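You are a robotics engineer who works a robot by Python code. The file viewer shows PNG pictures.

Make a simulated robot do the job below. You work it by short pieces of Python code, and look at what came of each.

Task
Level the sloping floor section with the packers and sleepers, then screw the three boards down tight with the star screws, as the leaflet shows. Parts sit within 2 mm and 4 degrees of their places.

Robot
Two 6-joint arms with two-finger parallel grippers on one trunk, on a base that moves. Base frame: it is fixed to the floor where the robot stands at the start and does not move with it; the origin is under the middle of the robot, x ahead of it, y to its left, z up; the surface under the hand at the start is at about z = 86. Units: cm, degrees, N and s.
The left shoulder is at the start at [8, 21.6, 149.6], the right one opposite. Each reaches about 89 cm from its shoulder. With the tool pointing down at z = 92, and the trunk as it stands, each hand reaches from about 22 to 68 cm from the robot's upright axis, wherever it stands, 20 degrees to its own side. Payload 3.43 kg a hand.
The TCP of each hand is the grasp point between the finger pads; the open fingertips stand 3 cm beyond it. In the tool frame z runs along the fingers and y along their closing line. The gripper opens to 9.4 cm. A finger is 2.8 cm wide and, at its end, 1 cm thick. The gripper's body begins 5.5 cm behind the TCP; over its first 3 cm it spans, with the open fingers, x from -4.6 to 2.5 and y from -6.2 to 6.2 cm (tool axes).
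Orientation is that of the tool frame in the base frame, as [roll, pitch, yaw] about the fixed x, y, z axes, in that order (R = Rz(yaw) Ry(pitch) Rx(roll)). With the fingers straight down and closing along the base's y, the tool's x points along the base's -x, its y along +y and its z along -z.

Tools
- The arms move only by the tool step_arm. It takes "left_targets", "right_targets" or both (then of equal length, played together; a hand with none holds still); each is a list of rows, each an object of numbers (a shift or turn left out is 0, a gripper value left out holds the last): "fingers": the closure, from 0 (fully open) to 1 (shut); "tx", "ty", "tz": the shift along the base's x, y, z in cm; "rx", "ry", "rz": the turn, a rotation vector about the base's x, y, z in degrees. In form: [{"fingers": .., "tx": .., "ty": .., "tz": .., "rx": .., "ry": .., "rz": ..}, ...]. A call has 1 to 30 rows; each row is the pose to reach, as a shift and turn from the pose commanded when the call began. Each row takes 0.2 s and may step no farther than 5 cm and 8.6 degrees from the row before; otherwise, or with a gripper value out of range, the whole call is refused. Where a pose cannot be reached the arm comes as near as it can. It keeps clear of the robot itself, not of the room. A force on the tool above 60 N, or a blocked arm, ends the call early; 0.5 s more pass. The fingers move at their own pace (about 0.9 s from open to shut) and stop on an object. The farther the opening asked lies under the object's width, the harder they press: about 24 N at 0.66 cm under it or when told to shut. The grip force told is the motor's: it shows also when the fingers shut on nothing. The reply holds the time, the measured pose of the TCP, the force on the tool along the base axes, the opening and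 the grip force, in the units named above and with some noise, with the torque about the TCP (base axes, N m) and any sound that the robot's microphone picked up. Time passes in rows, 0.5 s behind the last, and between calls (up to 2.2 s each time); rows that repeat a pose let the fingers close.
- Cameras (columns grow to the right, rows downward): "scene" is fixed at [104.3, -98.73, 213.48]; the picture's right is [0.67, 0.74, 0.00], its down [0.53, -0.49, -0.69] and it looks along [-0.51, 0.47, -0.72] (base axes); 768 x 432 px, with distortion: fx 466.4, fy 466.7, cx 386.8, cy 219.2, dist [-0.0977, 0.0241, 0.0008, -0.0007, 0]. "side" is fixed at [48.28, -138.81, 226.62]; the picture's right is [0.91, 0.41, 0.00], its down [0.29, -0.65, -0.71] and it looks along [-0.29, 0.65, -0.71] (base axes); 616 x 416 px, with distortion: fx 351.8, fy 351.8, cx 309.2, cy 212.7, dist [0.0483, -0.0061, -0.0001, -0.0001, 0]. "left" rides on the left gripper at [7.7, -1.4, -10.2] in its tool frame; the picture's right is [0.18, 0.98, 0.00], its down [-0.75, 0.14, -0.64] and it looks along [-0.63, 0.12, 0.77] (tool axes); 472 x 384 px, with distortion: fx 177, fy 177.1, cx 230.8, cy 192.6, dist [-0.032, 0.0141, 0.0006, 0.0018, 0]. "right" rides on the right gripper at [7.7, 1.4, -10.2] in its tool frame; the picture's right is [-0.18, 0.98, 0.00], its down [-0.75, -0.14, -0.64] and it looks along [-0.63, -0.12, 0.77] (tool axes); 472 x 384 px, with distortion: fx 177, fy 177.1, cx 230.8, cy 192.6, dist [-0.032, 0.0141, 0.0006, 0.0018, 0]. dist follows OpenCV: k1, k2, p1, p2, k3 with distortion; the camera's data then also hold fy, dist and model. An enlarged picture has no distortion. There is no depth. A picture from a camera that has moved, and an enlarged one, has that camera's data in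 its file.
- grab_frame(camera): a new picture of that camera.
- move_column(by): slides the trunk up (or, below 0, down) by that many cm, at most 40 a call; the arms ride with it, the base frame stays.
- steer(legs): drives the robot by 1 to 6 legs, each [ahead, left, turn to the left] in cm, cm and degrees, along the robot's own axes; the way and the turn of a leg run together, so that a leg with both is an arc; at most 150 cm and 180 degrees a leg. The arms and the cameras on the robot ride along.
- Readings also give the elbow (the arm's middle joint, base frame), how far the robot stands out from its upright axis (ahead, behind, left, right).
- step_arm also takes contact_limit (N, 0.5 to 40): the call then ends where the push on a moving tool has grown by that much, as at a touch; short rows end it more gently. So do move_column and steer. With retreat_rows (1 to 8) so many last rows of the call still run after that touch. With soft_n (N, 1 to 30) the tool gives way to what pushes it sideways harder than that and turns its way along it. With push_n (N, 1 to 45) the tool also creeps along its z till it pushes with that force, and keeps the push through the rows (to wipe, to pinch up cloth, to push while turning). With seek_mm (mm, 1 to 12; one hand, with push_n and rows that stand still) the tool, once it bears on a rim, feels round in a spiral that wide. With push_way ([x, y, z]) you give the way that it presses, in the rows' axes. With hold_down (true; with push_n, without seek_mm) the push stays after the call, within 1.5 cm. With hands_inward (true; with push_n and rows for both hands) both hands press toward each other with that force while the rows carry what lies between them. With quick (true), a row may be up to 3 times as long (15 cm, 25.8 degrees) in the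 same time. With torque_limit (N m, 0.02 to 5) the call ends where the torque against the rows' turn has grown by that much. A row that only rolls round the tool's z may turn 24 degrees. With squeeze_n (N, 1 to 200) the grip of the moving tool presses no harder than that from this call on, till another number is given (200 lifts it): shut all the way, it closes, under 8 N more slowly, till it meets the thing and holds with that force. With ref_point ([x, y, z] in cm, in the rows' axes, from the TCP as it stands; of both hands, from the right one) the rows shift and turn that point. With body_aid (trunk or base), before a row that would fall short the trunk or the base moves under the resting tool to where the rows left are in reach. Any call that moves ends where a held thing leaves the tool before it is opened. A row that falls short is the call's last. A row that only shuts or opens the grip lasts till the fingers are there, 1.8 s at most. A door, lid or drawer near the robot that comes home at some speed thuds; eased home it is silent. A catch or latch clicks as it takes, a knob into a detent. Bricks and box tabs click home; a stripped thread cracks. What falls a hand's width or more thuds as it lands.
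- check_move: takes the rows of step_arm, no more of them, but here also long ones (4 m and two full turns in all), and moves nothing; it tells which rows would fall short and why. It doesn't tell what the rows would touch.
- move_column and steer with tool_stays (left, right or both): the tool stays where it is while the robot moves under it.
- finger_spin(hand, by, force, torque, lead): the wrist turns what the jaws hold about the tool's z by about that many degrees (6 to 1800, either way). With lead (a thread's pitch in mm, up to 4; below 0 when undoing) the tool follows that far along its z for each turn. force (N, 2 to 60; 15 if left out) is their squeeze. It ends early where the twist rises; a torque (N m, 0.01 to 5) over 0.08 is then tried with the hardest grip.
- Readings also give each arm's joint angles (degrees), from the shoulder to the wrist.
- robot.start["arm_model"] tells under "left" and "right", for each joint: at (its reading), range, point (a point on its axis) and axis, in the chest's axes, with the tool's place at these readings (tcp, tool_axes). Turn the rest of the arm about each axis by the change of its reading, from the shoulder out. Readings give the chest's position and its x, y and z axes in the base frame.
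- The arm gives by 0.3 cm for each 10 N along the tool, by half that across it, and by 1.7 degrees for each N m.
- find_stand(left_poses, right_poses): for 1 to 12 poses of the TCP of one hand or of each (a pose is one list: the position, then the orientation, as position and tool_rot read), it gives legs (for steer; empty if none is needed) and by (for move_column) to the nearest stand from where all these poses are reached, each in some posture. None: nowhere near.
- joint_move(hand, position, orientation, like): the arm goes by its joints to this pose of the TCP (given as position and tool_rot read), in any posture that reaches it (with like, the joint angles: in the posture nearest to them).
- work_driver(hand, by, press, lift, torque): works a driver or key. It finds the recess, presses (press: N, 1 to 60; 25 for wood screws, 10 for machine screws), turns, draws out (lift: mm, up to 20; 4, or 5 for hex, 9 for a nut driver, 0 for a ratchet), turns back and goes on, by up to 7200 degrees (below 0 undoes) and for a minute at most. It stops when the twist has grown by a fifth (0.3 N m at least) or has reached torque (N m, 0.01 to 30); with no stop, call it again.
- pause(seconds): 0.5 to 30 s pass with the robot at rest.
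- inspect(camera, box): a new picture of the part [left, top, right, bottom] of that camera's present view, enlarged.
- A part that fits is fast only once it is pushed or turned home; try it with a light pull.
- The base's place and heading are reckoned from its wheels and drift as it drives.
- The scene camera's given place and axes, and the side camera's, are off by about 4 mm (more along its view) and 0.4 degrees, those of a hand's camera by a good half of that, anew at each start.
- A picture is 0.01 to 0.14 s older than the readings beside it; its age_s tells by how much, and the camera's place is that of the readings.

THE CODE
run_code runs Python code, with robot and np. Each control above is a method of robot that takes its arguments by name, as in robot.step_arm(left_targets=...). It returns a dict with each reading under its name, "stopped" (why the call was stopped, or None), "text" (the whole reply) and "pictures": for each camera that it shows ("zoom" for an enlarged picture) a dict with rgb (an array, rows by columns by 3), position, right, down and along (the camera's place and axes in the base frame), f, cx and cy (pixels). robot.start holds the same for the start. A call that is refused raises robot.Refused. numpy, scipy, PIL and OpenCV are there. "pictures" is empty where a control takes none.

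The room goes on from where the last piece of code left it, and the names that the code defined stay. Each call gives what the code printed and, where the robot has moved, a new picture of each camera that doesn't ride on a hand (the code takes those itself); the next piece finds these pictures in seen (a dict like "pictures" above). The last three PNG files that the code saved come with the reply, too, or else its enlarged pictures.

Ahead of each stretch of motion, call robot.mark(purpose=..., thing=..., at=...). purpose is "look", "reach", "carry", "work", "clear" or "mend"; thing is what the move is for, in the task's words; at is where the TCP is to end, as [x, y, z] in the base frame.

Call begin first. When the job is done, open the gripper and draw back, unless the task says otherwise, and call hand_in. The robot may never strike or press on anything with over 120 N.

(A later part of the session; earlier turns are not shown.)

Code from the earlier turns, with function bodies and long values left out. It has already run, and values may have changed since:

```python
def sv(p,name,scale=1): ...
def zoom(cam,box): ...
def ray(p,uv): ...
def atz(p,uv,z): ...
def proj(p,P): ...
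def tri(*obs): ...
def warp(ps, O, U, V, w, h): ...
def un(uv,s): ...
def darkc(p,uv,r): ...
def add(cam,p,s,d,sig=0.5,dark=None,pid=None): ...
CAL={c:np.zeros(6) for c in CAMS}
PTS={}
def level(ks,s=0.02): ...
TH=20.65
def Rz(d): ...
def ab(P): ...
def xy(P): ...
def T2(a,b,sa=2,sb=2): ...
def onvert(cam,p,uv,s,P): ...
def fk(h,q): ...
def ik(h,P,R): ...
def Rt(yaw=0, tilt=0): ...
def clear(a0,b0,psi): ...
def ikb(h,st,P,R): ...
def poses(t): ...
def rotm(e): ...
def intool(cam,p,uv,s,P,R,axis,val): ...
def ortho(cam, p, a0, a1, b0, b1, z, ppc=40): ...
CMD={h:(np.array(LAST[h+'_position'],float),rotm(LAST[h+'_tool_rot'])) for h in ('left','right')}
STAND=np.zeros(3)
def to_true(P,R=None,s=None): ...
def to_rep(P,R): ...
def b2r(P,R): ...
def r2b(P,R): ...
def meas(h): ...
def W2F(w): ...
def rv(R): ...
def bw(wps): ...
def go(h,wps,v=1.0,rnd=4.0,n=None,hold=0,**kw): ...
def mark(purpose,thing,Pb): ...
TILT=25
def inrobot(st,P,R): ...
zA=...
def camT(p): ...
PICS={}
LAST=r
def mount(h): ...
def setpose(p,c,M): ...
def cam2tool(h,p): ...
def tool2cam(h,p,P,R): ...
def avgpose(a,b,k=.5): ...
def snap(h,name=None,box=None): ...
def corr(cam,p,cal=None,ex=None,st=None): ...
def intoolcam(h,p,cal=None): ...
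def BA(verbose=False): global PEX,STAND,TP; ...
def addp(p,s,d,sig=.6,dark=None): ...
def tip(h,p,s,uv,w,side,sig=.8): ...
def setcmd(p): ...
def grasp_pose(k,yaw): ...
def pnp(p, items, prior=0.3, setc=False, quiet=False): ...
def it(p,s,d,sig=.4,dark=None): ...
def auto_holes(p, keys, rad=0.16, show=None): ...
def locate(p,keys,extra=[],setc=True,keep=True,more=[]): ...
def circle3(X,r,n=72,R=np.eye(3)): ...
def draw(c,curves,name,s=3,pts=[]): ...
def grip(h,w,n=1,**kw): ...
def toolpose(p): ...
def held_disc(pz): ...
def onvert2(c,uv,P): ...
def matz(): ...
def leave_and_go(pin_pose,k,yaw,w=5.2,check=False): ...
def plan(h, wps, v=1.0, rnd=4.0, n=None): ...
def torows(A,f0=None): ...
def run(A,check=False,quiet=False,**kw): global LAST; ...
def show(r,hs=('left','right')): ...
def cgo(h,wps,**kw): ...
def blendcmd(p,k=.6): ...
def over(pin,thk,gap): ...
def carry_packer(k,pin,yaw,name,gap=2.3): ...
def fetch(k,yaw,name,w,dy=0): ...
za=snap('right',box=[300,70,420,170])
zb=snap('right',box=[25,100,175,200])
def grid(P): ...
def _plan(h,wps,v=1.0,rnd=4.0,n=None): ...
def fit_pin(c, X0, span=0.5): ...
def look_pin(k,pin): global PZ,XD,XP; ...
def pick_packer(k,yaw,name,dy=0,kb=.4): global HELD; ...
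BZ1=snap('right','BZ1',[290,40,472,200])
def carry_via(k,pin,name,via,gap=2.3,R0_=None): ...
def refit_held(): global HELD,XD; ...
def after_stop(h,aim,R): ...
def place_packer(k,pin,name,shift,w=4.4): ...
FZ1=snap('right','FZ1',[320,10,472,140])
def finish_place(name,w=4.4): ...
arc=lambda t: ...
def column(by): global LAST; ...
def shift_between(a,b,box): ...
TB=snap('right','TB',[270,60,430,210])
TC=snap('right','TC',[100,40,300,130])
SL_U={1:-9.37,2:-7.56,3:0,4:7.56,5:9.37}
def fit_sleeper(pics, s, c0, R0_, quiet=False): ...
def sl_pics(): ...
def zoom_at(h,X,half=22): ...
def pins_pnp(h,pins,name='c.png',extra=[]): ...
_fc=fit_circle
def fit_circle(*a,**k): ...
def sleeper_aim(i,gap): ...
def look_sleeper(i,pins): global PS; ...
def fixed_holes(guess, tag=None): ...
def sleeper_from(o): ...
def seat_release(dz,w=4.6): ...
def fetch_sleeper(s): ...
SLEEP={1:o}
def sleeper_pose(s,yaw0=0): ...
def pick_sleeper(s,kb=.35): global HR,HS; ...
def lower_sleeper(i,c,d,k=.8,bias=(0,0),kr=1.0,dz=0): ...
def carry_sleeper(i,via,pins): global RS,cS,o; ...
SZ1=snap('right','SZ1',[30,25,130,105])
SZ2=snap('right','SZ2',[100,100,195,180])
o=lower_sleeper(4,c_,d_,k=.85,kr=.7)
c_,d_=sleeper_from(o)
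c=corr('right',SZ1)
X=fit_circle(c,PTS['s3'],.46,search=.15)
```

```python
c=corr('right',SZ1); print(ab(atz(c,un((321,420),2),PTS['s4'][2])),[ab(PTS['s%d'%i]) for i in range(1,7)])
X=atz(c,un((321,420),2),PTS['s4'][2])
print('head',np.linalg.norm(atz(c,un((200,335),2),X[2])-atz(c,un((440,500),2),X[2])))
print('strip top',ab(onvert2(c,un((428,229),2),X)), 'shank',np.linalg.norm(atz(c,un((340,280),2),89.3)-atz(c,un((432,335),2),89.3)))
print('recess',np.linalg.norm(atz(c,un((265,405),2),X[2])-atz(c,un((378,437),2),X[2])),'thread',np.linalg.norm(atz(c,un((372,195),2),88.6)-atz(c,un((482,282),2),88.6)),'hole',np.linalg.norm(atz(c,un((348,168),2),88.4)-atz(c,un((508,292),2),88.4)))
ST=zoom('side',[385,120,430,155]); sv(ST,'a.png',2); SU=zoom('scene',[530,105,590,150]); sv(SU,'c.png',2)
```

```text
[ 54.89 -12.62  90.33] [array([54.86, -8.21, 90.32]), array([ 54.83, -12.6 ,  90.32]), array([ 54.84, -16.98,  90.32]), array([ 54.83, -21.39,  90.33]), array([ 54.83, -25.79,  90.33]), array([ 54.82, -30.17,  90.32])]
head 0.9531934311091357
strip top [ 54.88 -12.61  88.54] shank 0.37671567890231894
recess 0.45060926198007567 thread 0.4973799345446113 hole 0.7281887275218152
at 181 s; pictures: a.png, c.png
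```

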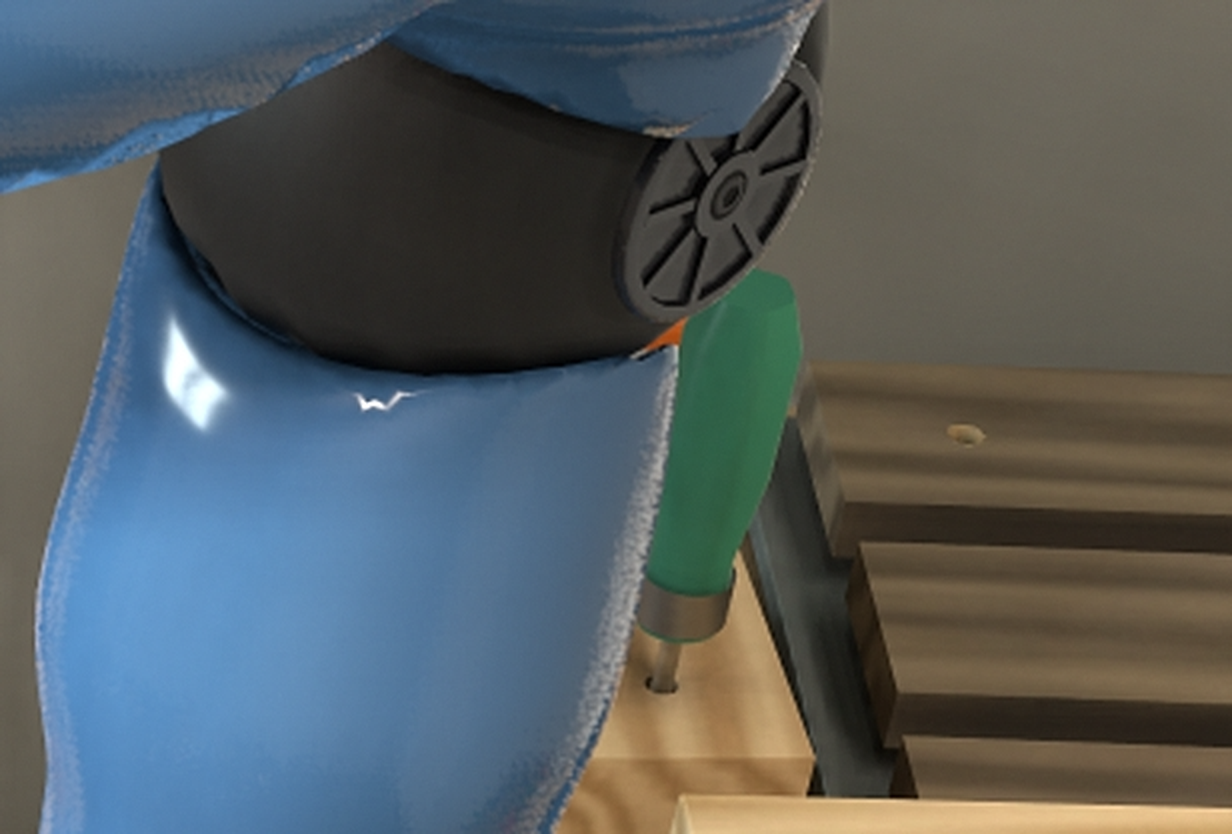

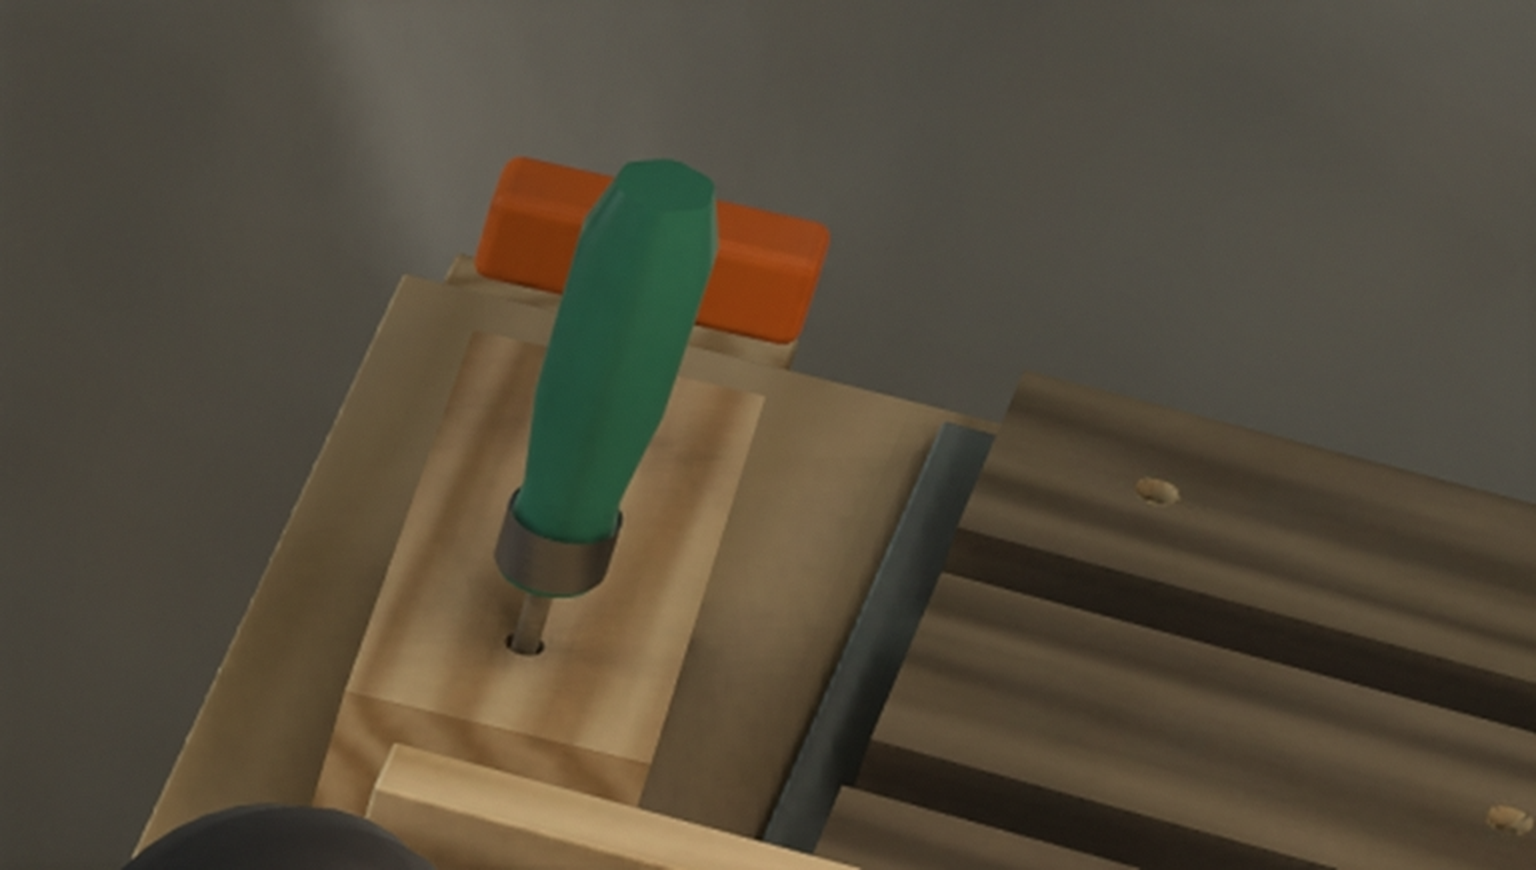

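```python
def Zp(cam,p,uv,s,z): return ab(atz(corr(cam,p),un(uv,s),z))
zs0=PICS.get('x')
print('T hole',Zp('side',zA,(332,336),2,93.0),'green hole',Zp('side',zA,(365,431),2,93.0))
for z in (99,100,101): print(z,'bar',Zp('scene',SU,(520,160),2,z),Zp('scene',SU,(828,232),2,z),Zp('scene',SU,(503,180),2,z),Zp('scene',SU,(812,256),2,z),Zp('side',zA,(340,224),2,z),Zp('side',zA,(340,238),2,z))
print('block',[Zp('scene',SU,uv,2,93.0) for uv in [(347,690),(648,764),(766,398),(474,333)]])
print('b1',Zp('right',TB,(343,330),3,89.8),Zp('right',TB,(756,252),3,89.8),Zp('right',TB,(483,456),3,89.8),'b2',Zp('right',TB,(874,238),3,89.8),Zp('right',TB,(390,1042),3,89.8),Zp('right',TB,(563,1021),3,89.8),'b3',Zp('right',TB,(618,1012),3,89.8),Zp('right',TB,(803,990),3,89.8))
print('thick',ab(onvert2(corr('right',TB),un((321,262),3),xy(Zp('right',TB,(343,330),3,89.8)))),ab(onvert2(corr('right',TB),un((833,180),3),xy(Zp('right',TB,(874,238),3,89.8)))))
print('far',[Zp('right',BZ1,uv,2,89.8) for uv in [(78,721),(243,702),(180,670),(288,695),(458,673),(508,666),(691,643),(668,607),(581,478)]])
print('scene corners',[Zp('scene',SU,uv,2,89.8) for uv in [(843,787),(943,573),(875,741),(1024,375),(958,527),(1157,491)]])
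print('walls',Zp('right',TC,(1189,516),3,95.87),Zp('right',FZ1,(722,500),2,95.87),Zp('right',FZ1,(900,465),2,95.87),Zp('right',za,(748,518),2,95.87),Zp('right',zb,(76,681),2,95.87))
```

```text
T hole [50.2  58.86 93.  ] green hole [50.66 49.93 93.  ]
99 bar [46.6  60.13 99.  ] [53.78 60.34 99.  ] [46.44 59.11 99.  ] [53.66 59.17 99.  ] [49.72 60.39 99.  ] [49.52 59.01 99.  ]
100 bar [ 46.74  58.48 100.  ] [ 53.86  58.69 100.  ] [ 46.58  57.46 100.  ] [ 53.74  57.52 100.  ] [ 49.3   58.77 100.  ] [ 49.11  57.39 100.  ]
101 bar [ 46.88  56.83 101.  ] [ 53.94  57.03 101.  ] [ 46.72  55.82 101.  ] [ 53.82  55.88 101.  ] [ 48.88  57.14 101.  ] [ 48.69  55.77 101.  ]
block [array([47.35, 46.19, 93.  ]), array([54.24, 46.48, 93.  ]), array([53.5, 62.4, 93. ]), array([46.54, 61.99, 93.  ])]
b1 [58.2  44.85 89.8 ] [58.28 52.36 89.8 ] [62.19 48.54 89.8 ] b2 [58.48 54.51 89.8 ] [96.2  53.97 89.8 ] [96.44 61.28 89.8 ] b3 [96.25 63.48 89.8 ] [96.56 71.06 89.8 ]
thick [58.18 44.9  87.84] [58.51 54.48 88.03]
far [array([95.89, 44.27, 89.8 ]), array([96.32, 51.9 , 89.8 ]), array([91.94, 48.03, 89.8 ]), array([96.22, 53.88, 89.8 ]), array([96.37, 61.3 , 89.8 ]), array([96.35, 63.39, 89.8 ]), array([96.57, 71.01, 89.8 ]), array([92.54, 67.3 , 89.8 ]), array([82.38, 57.82, 89.8 ])]
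scene corners [array([58.32, 52.3 , 89.8 ]), array([58.68, 62.  , 89.8 ]), array([58.62, 54.45, 89.8 ]), array([58.78, 71.36, 89.8 ]), array([58.62, 64.09, 89.8 ]), array([62.67, 67.8 , 89.8 ])]
walls [49.29 38.69 95.87] [49.26 38.7  95.87] [49.23 40.46 95.87] [71.87 38.6  95.87] [71.96  0.42 95.87]
at 181 s; pictures: none, as the robot has not moved
```

```python
BOARD={1:(np.array([77.15,48.33]),-.85),2:(np.array([77.5,57.95]),-.8),3:(np.array([77.6,67.55]),-.95)}
def base_ab():
    P=to_true(np.array(LAST['chest position'])); ax=np.array(LAST['chest axes'])[0]
    return np.r_[ab(P)[:2],np.degrees(np.arctan2(ax[1],ax[0]))+STAND[2]-TH]
def leg_to(t):
    s=base_ab(); th=np.radians(t[2]-s[2]); d=Rz(-s[2])[:2,:2]@(np.array(t[:2])-s[:2])
    Vf=lambda th:np.eye(2) if abs(th)<1e-6 else np.array([[np.sin(th),-(1-np.cos(th))],[1-np.cos(th),np.sin(th)]])/th
    leg=np.linalg.solve(Vf(th),d)
    path=[np.r_[s[:2]+Rz(s[2])[:2,:2]@Vf(th*k)@leg*k,s[2]+np.degrees(th*k)] for k in np.linspace(0,1,9)]
    print('from',s,'clearance',[round(clear(*q),1) for q in path])
    return [float(leg[0]),float(leg[1]),float(np.degrees(th))]
P1S=(13,25.4,0)
print(leg_to(P1S))
V0=Rt(0,0)
for n,h,tz,P,R in [('b3','left',-8,[77.6,67.55,91.3],V0),('b3up','left',1,[77.6,67.55,102],V0),('place','left',1,[67,19.55,98.3],Rt(90,0)),('placeup','left',1,[67,19.55,102],Rt(90,0)),('mid','left',1,[59,19.55,102],Rt(90,0)),
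   ('T','left',1,[50.2,58.9,96.15],V0),('Tup','left',1,[50.2,58.9,103.6],V0),('sc1','left',1,[68.1,34.5,108.5],V0),('sc2','left',1,[68.1,4.56,105],V0),('sc2','left',-2,[68.1,4.56,105],V0),
   ('s6','right',1,[54.8,-30.2,92.5],V0),('h1','right',1,[68.1,34.5,100],V0),('h1up','right',1,[68.1,34.5,104],V0),('h2up','right',1,[68.1,4.5,104],V0),('cross','right',1,[62,-2,103.5],V0),('park','right',1,[51,-31,104],V0)]:
    s=ikb(h,(*P1S,tz),P,R); print(n,s['q'].round(0),round(s['d'],1),'elbow',(s['elbow']+[13,25.4,149.6+tz]).round(0))
```

```text
from [10.23 -0.03 25.43] clearance [np.float64(3.2), np.float64(4.1), np.float64(4.9), np.float64(5.5), np.float64(6.1), np.float64(6.4), np.float64(6.0), np.float64(5.2), np.float64(4.2)]
[8.36468459651164, 24.40213745794614, -25.427430465799134]
b3 [ 20.  48.   0.  34.  -0. -82. -20.] 67.2 elbow [ 49.  57. 120.]
b3up [ 20.  46.   0.  40.  -0. -86. -20.] 66.5 elbow [ 48.  57. 128.]
place [-31.  31.   0.  61.  -0. -92. 121.] 62.3 elbow [ 40.  36. 121.]
placeup [-31.  31.   0.  68.  -0. -99. 121.] 60.5 elbow [ 40.  36. 121.]
mid [ -36.   19.    0.   87.   -0. -106.  126.] 54.7 elbow [ 33.  38. 118.]
T [  22.   -6.    0.  107.   -0. -101.  -22.] 46.4 elbow [ 21.  47. 114.]
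Tup [  22.   -4.    0.  119.   -0. -115.  -22.] 41.2 elbow [ 22.  47. 114.]
sc1 [ -15.   24.    0.   90.    0. -115.   15.] 53.3 elbow [ 39.  42. 119.]
sc2 [-42.  58.   0.  22.  -0. -80.  42.] 68.2 elbow [ 45.  25. 135.]
sc2 [-42.  55.   0.  35.  -0. -89.  42.] 67.1 elbow [ 45.  26. 130.]
s6 [ 45.  21.   0.  67.  -0. -88. -45.] 61.0 elbow [ 33.  -8. 118.]
h1 [-33.  36.   0.  55.   0. -91.  33.] 63.8 elbow [ 41.  17. 124.]
h1up [-33.  36.   0.  63.   0. -99.  33.] 62.0 elbow [ 41.  17. 123.]
h2up [  -1.   20.    0.   89.   -0. -109.    1.] 53.9 elbow [ 37.   4. 118.]
cross [   8.   11.    0.  101.    0. -112.   -8.] 49.2 elbow [ 31.   2. 116.]
park [  49.   18.    0.   91.    0. -110.  -49.] 52.9 elbow [ 31.  -7. 117.]
at 181 s; pictures: none, as the robot has not moved
```

```python
P1S=(12,25,0)
def via_stand(t,P,R):
    # the pose now that becomes P,R once the base stands at t
    s=base_ab(); M=Rz(s[2]-t[2]); return M@(np.array(P,float)-[t[0],t[1],0])+[s[0],s[1],0],M@R
Pl,Rl=via_stand(P1S,[77.6,67.55,104.0],Rt(-.95,0)); Pr,Rr=via_stand(P1S,[52,-30.5,104.5],V0); print(Pl,Pr)
Pt,R=r2b(*CMD['right'])
A={'right':plan('right',bw([([Pt[0],Pt[1],100.5],R),([62,-6,102.5],Rt(6,18)),(Pr,Rr,2.0)]),v=.9,rnd=3),'left':plan('left',bw([(Pl,Rl,8.4)]),v=.9)}
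mark('reach','back board',[77.6,67.55,91.8])
if run(A,check=True):
    run(A)
    LA=snap('left','LA'); sv(LA,'a.png',2)
    LAz=snap('left','LAz',[0,40,200,200]); sv(LAz,'b.png',3)
    S9=zoom('scene',[500,140,628,228]); sv(S9,'c.png',2)
```

```text
[ 51.21  66.56 104.  ] [ 70.19 -32.98 104.5 ]
t 183.9 stopped: None trunk 150.48 []
  right ab [ 70.19 -32.82 104.38] err [ 0.    0.16 -0.12] [ 0.23  0.22 -0.22] F [0.45 0.9  0.8 ] T [-0.02  0.04  0.03] w 2.03 0.1 q [  47.   19.    0.   91.    0. -110.  -46.]
  left ab [ 50.89  66.54 104.1 ] err [-0.32 -0.02  0.1 ] [-0.07  0.41 -0.27] F [-0.12  0.26  0.8 ] T [-0.01  0.03 -0.02] w 8.4 0.0 q [ 20.  48.   0.  40.  -0. -89. -21.]
at 184 s; pictures: scene, side, a.png, b.png, c.png
```

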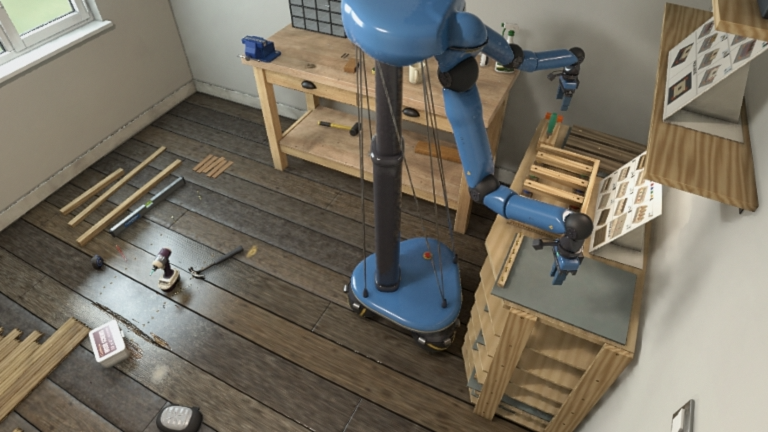

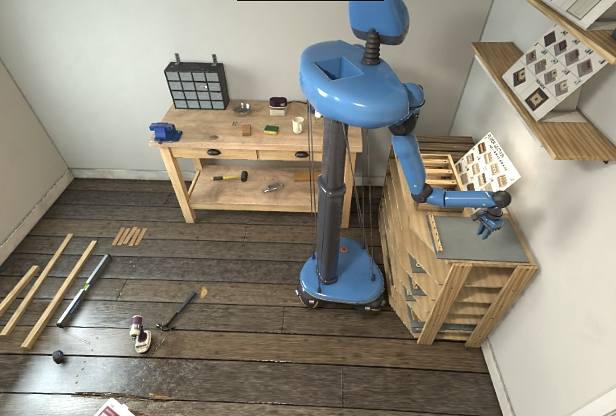

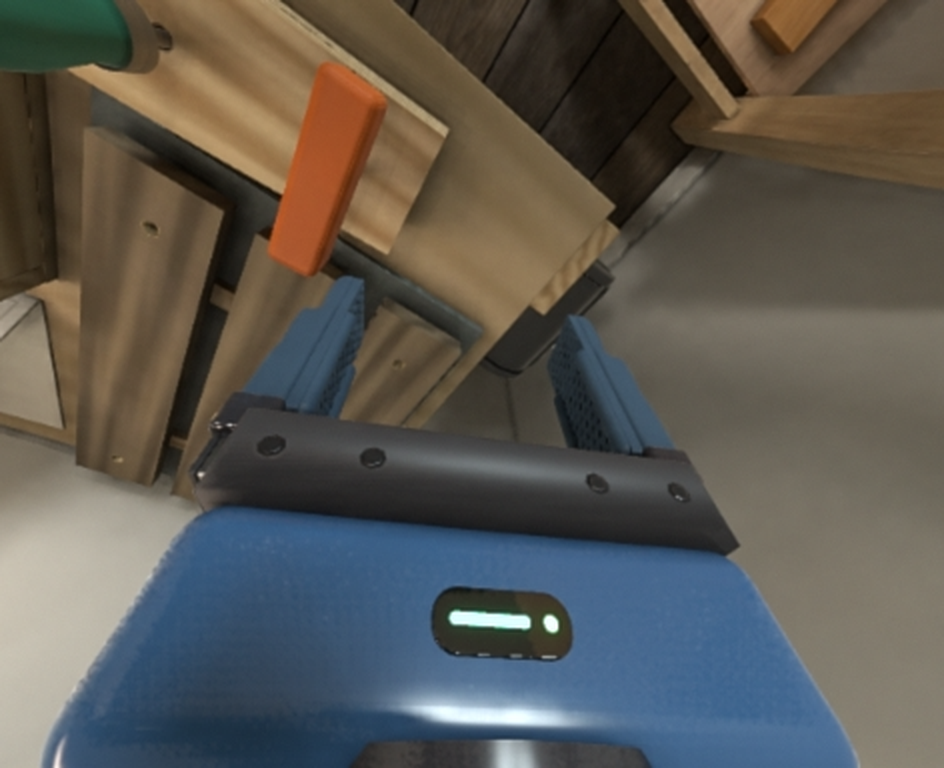

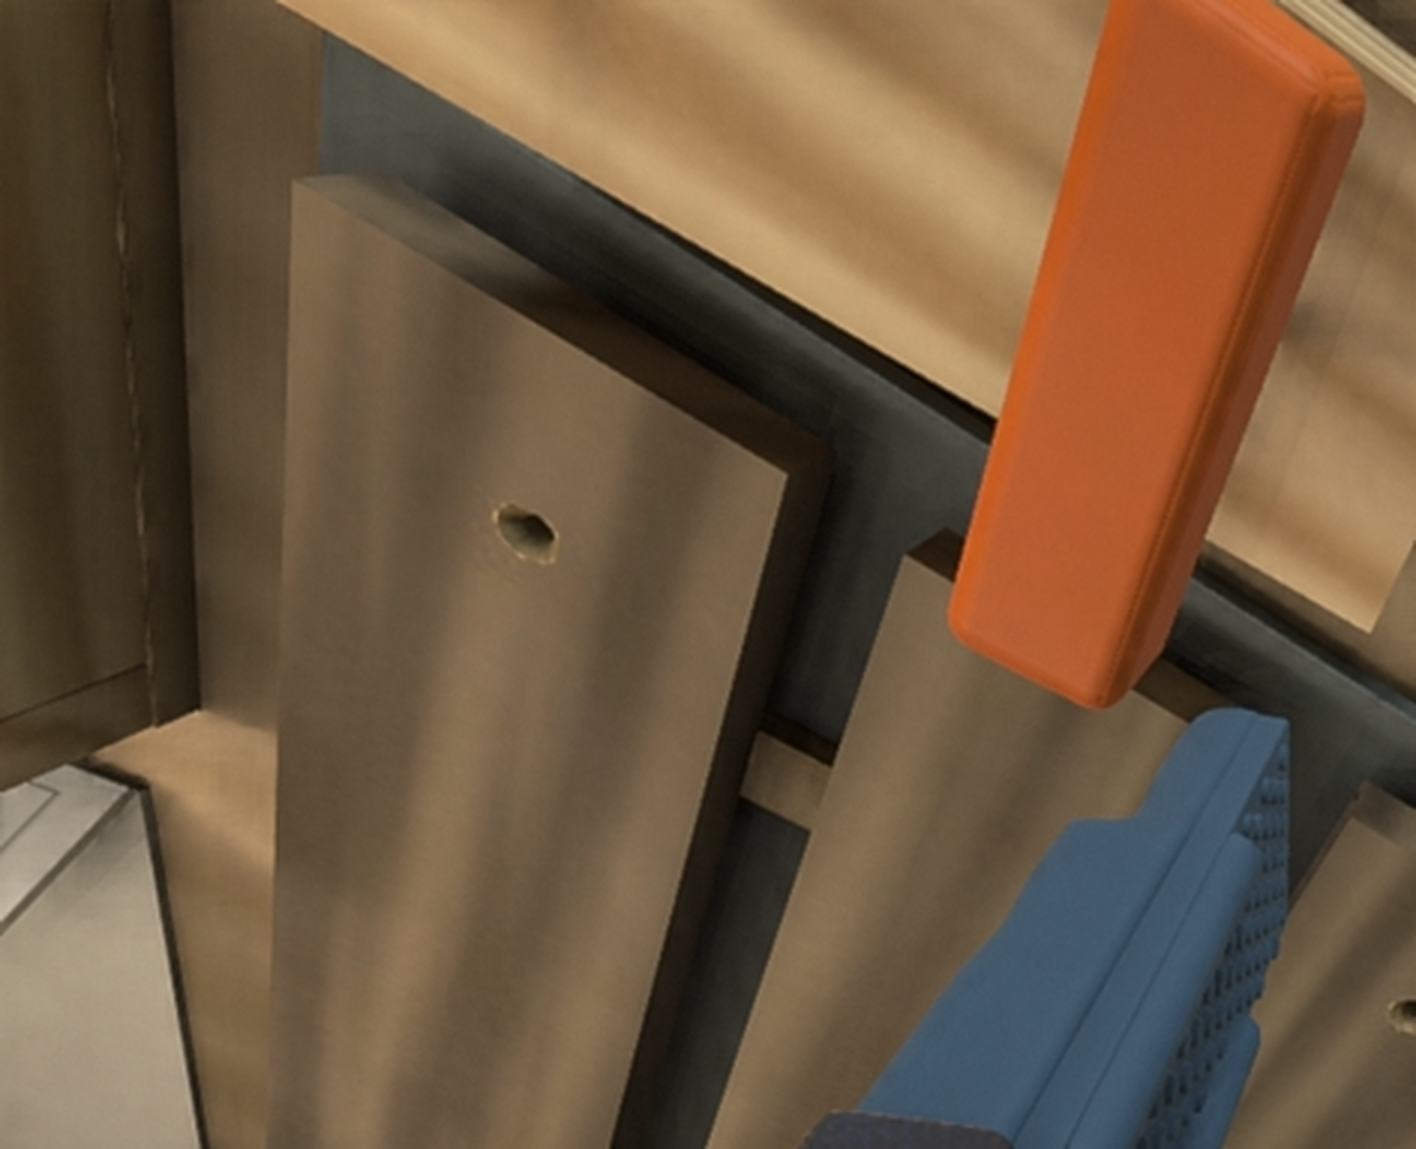

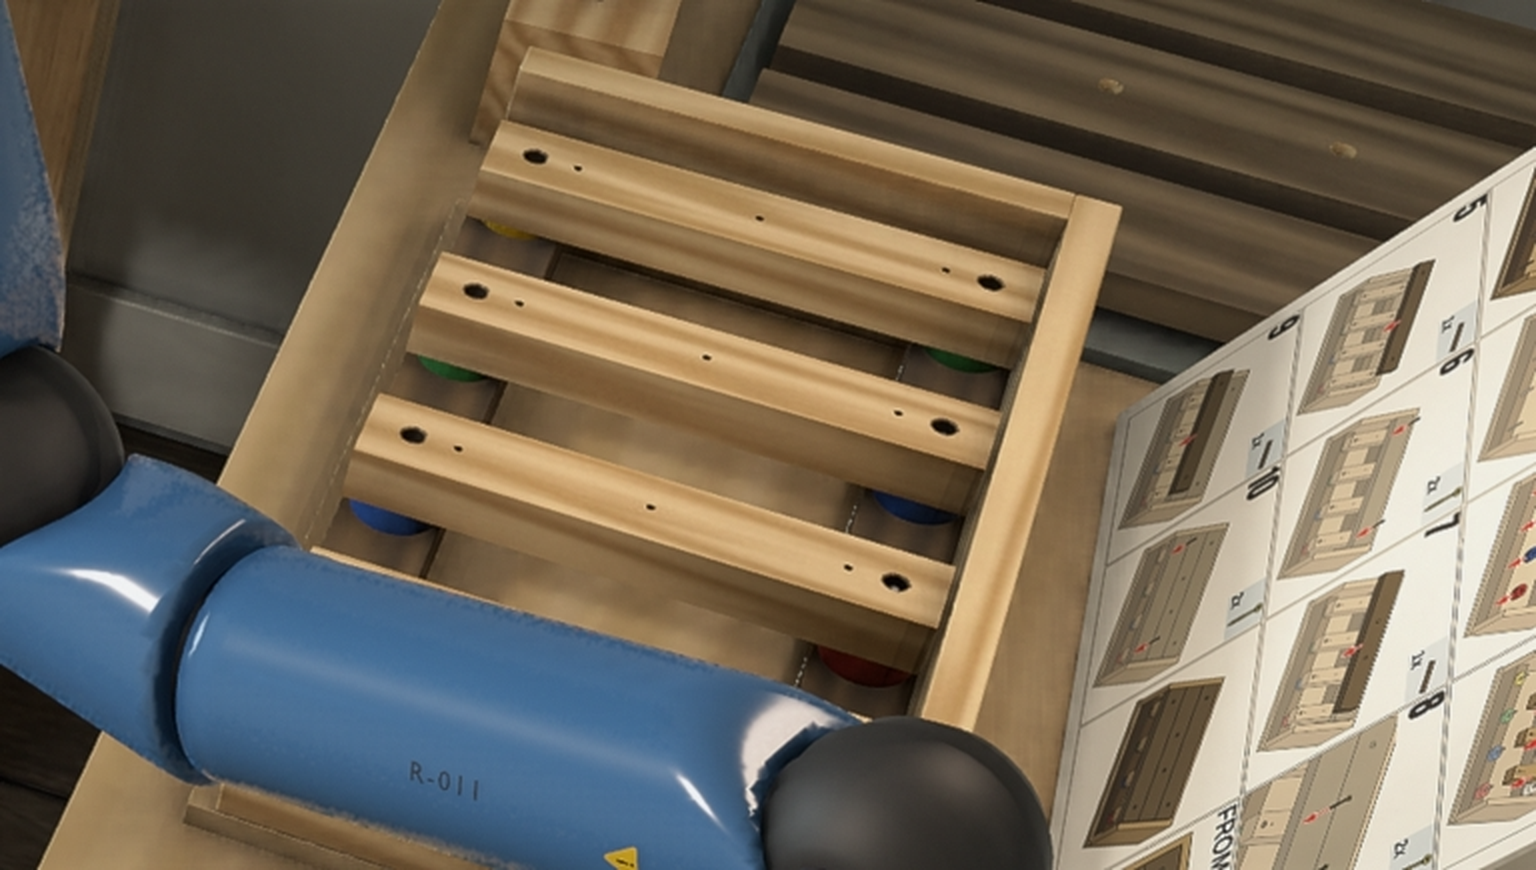

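```python
import inspect as _ins
print({k:np.round(ab(v),2).tolist() for k,v in PTS.items()})
print(CAL)
print(list(PICS))
```

```text
{'A2': [61.62, -13.6, 89.35], 'A3': [61.63, -21.2, 89.34], 'A4': [61.63, -28.79, 89.34], 'B2': [69.06, -8.12, 89.34], 'B3': [76.66, -8.11, 89.35], 'B4': [84.24, -8.13, 89.34], 'C2': [75.76, -18.95, 89.34], 'C3': [83.36, -18.95, 89.34], 'D2': [70.84, -25.69, 89.35], 'D3': [78.37, -26.63, 89.34], 'C4': [90.93, -18.96, 89.34], 'D4': [85.89, -27.57, 89.35], 'A1': [61.62, -11.81, 89.33], 'A5': [61.62, -30.6, 89.34], 'B1': [67.25, -8.11, 89.33], 'B5': [86.04, -8.15, 89.33], 'C1': [73.95, -18.95, 89.33], 'D1': [69.03, -25.48, 89.33], 'C5': [92.71, -18.97, 89.34], 'D5': [87.67, -27.78, 89.33], 's1': [54.86, -8.21, 90.32], 's2': [54.83, -12.6, 90.32], 's3': [54.84, -16.98, 90.32], 's4': [54.83, -21.39, 90.33], 's5': [54.83, -25.79, 90.33], 's6': [54.82, -30.17, 90.32], 'W': [67.74, -15.75, 88.72], 'R1': [75.83, -13.34, 88.26], 'G1': [84.32, -12.8, 87.73], 'mat1': [52.92, -35.2, 86.6], 'frBR': [73.86, -1.21, 95.85], 'R2': [92.93, -9.28, 88.26], 'Y': [93.63, -24.4, 87.43], 'U2': [93.11, -29.97, 88.03], 'U1': [83.02, -33.04, 87.95], 'G2': [75.49, -32.89, 87.67], 'mat3': [96.85, -5.2, 86.61], 'K4': [69.89, 4.57, 94.26], 'K1': [69.9, 34.54, 94.27], 'frBL': [73.83, 40.51, 95.85], 'F1': [51.16, 34.53, 94.27], 'F2': [51.16, 24.54, 94.26], 'F4': [51.16, 4.56, 94.26], 'K2': [69.91, 24.54, 94.27], 'K3': [69.91, 14.55, 94.27], 'frFL': [49.21, 40.47, 95.9], 'frFR': [49.28, 0.37, 95.96], 'F3': [51.16, 14.55, 94.26], 'bo3n': [62.69, 67.83, 89.83], 'bo2n': [72.53, 58.06, 89.82], 'bo2f': [82.54, 57.94, 89.76], 'gtop': [50.67, 49.84, 105.5], 'ghole': [50.61, 49.89, 93.01], 'bo3f': [92.58, 67.24, 89.85], 'Z1': [51.16, 4.56, 94.78], 'Z2': [52.97, 4.56, 94.78], 'Z3':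 [61.62, -21.2, 89.34], 'Z4': [68.09, 4.56, 94.78], 'Z5': [69.9, 4.56, 94.78]}
{'scene': array([-0.33, -0.09, -0.2 , -0.05, -0.  ,  0.22]), 'side': array([ 0.07,  0.32, -0.39,  0.27, -0.04,  0.43]), 'left': array([-0.05,  0.1 , -0.17,  0.1 ,  0.01,  0.07]), 'right': array([-0.12, -0.02,  0.05,  0.13, -0.14, -0.03])}
['RA', 'RAz', 'RAz1', 'RAz2', 'RB', 'RBz', 'RC', 'RCz', 'RD', 'RDz', 'RE', 'REz', 'RF', 'RFz', 'RG', 'RGz', 'RGz2', 'RH', 'RHz', 'RI', 'RIz', 'BZ1', 'FZ1', 'FZ2', 'TA', 'TB', 'TC', 'TD', 'SZ1', 'SZ2', 'LA', 'LAz']
at 184 s; pictures: none, as the robot has not moved
```

```python
p=robot.grab_frame(camera='scene')['pictures']['scene']; sv(p,'a.png',2)
p=robot.grab_frame(camera='side')['pictures']['side']; sv(p,'b.png',2)
sv(PICS['LA'],'c.png',2.5)
```

```text
at 184 s; pictures: a.png, b.png, c.png
```

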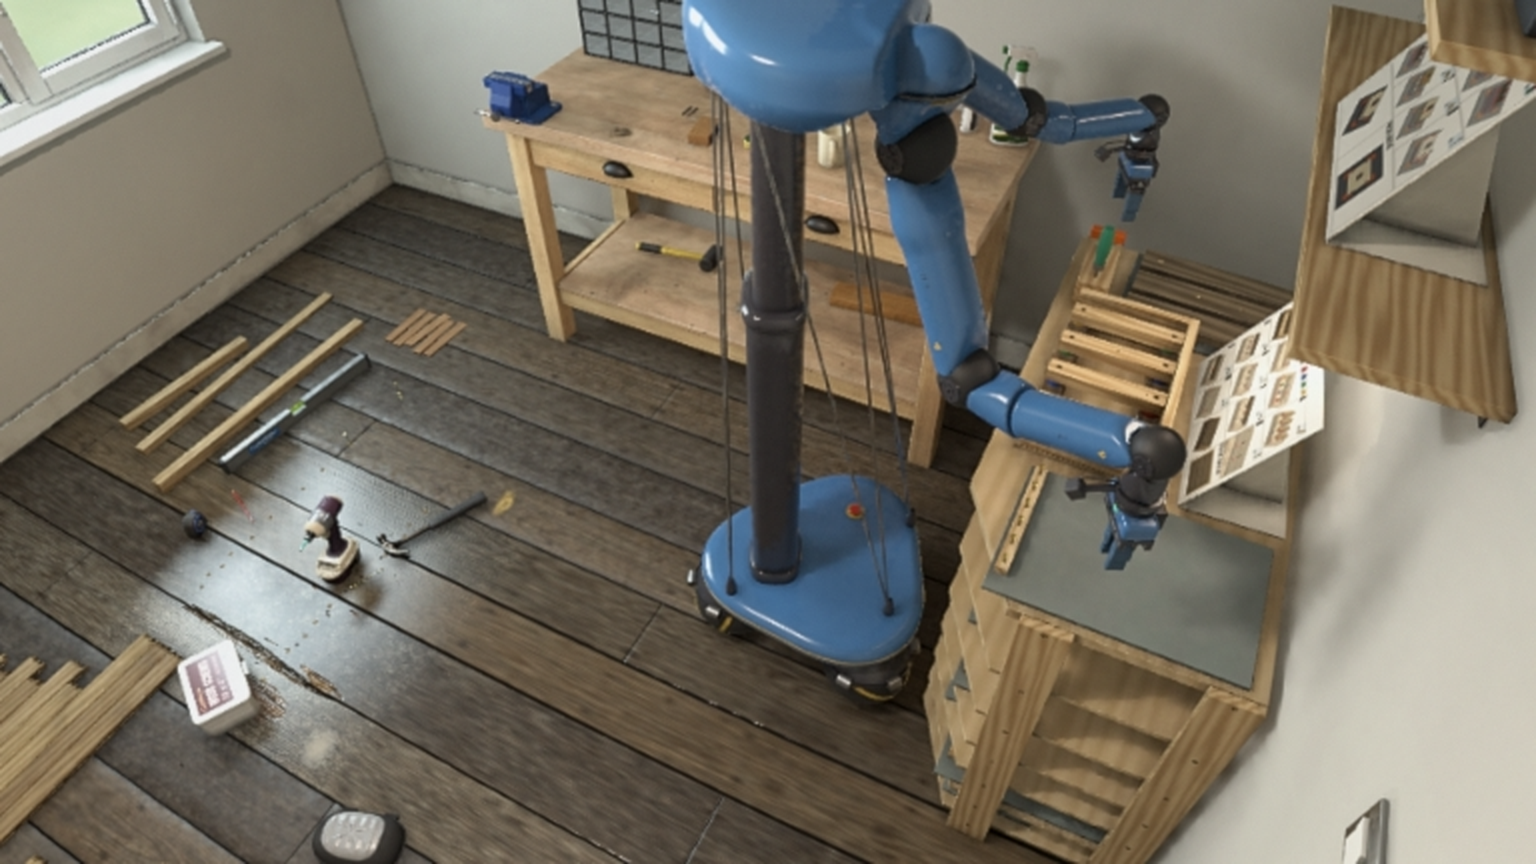

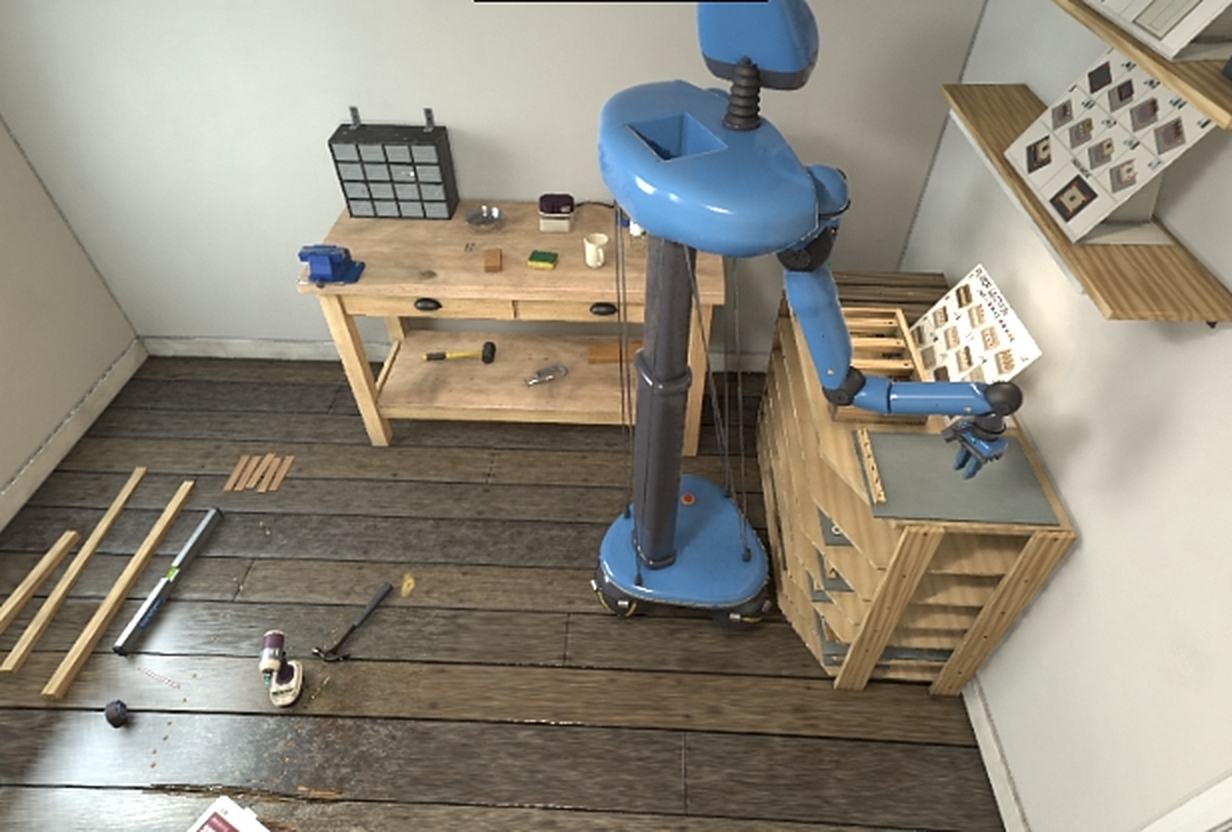

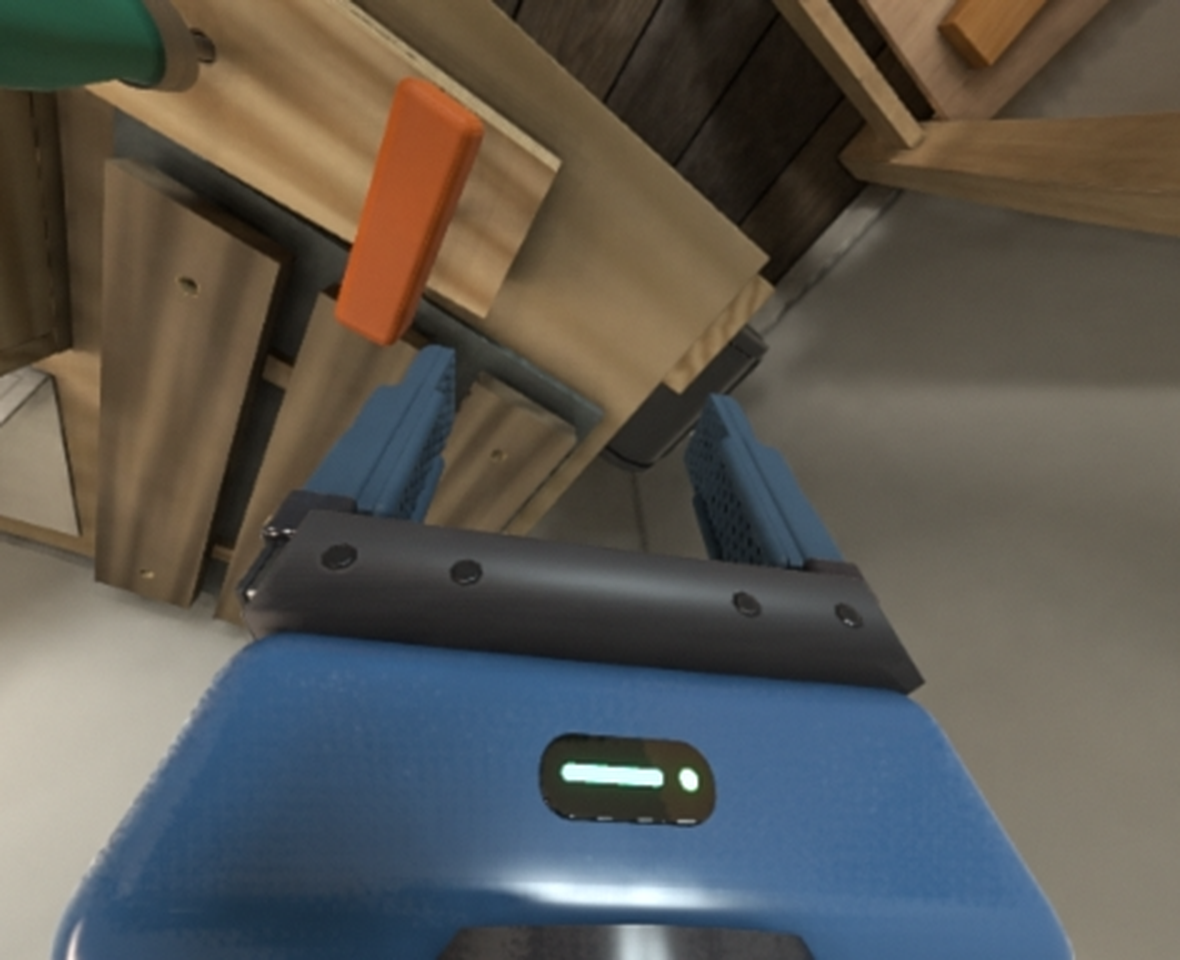

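```python
p=snap('left','LA1',[95,15,235,150]); print(p['rgb'].shape); sv(p,'a.png',2.5)
p=snap('left','LA2',[30,55,130,135]); sv(p,'b.png',2.5)
p=snap('left','LA3',[165,140,245,205]); sv(p,'c.png',2.5)
p=snap('left','LA4',[25,200,105,262])
print(p['pid'],PICS['LA']['pid'])
```

```text
(383, 472, 3)
L183.9 L183.9
at 184 s; pictures: a.png, b.png, c.png
```

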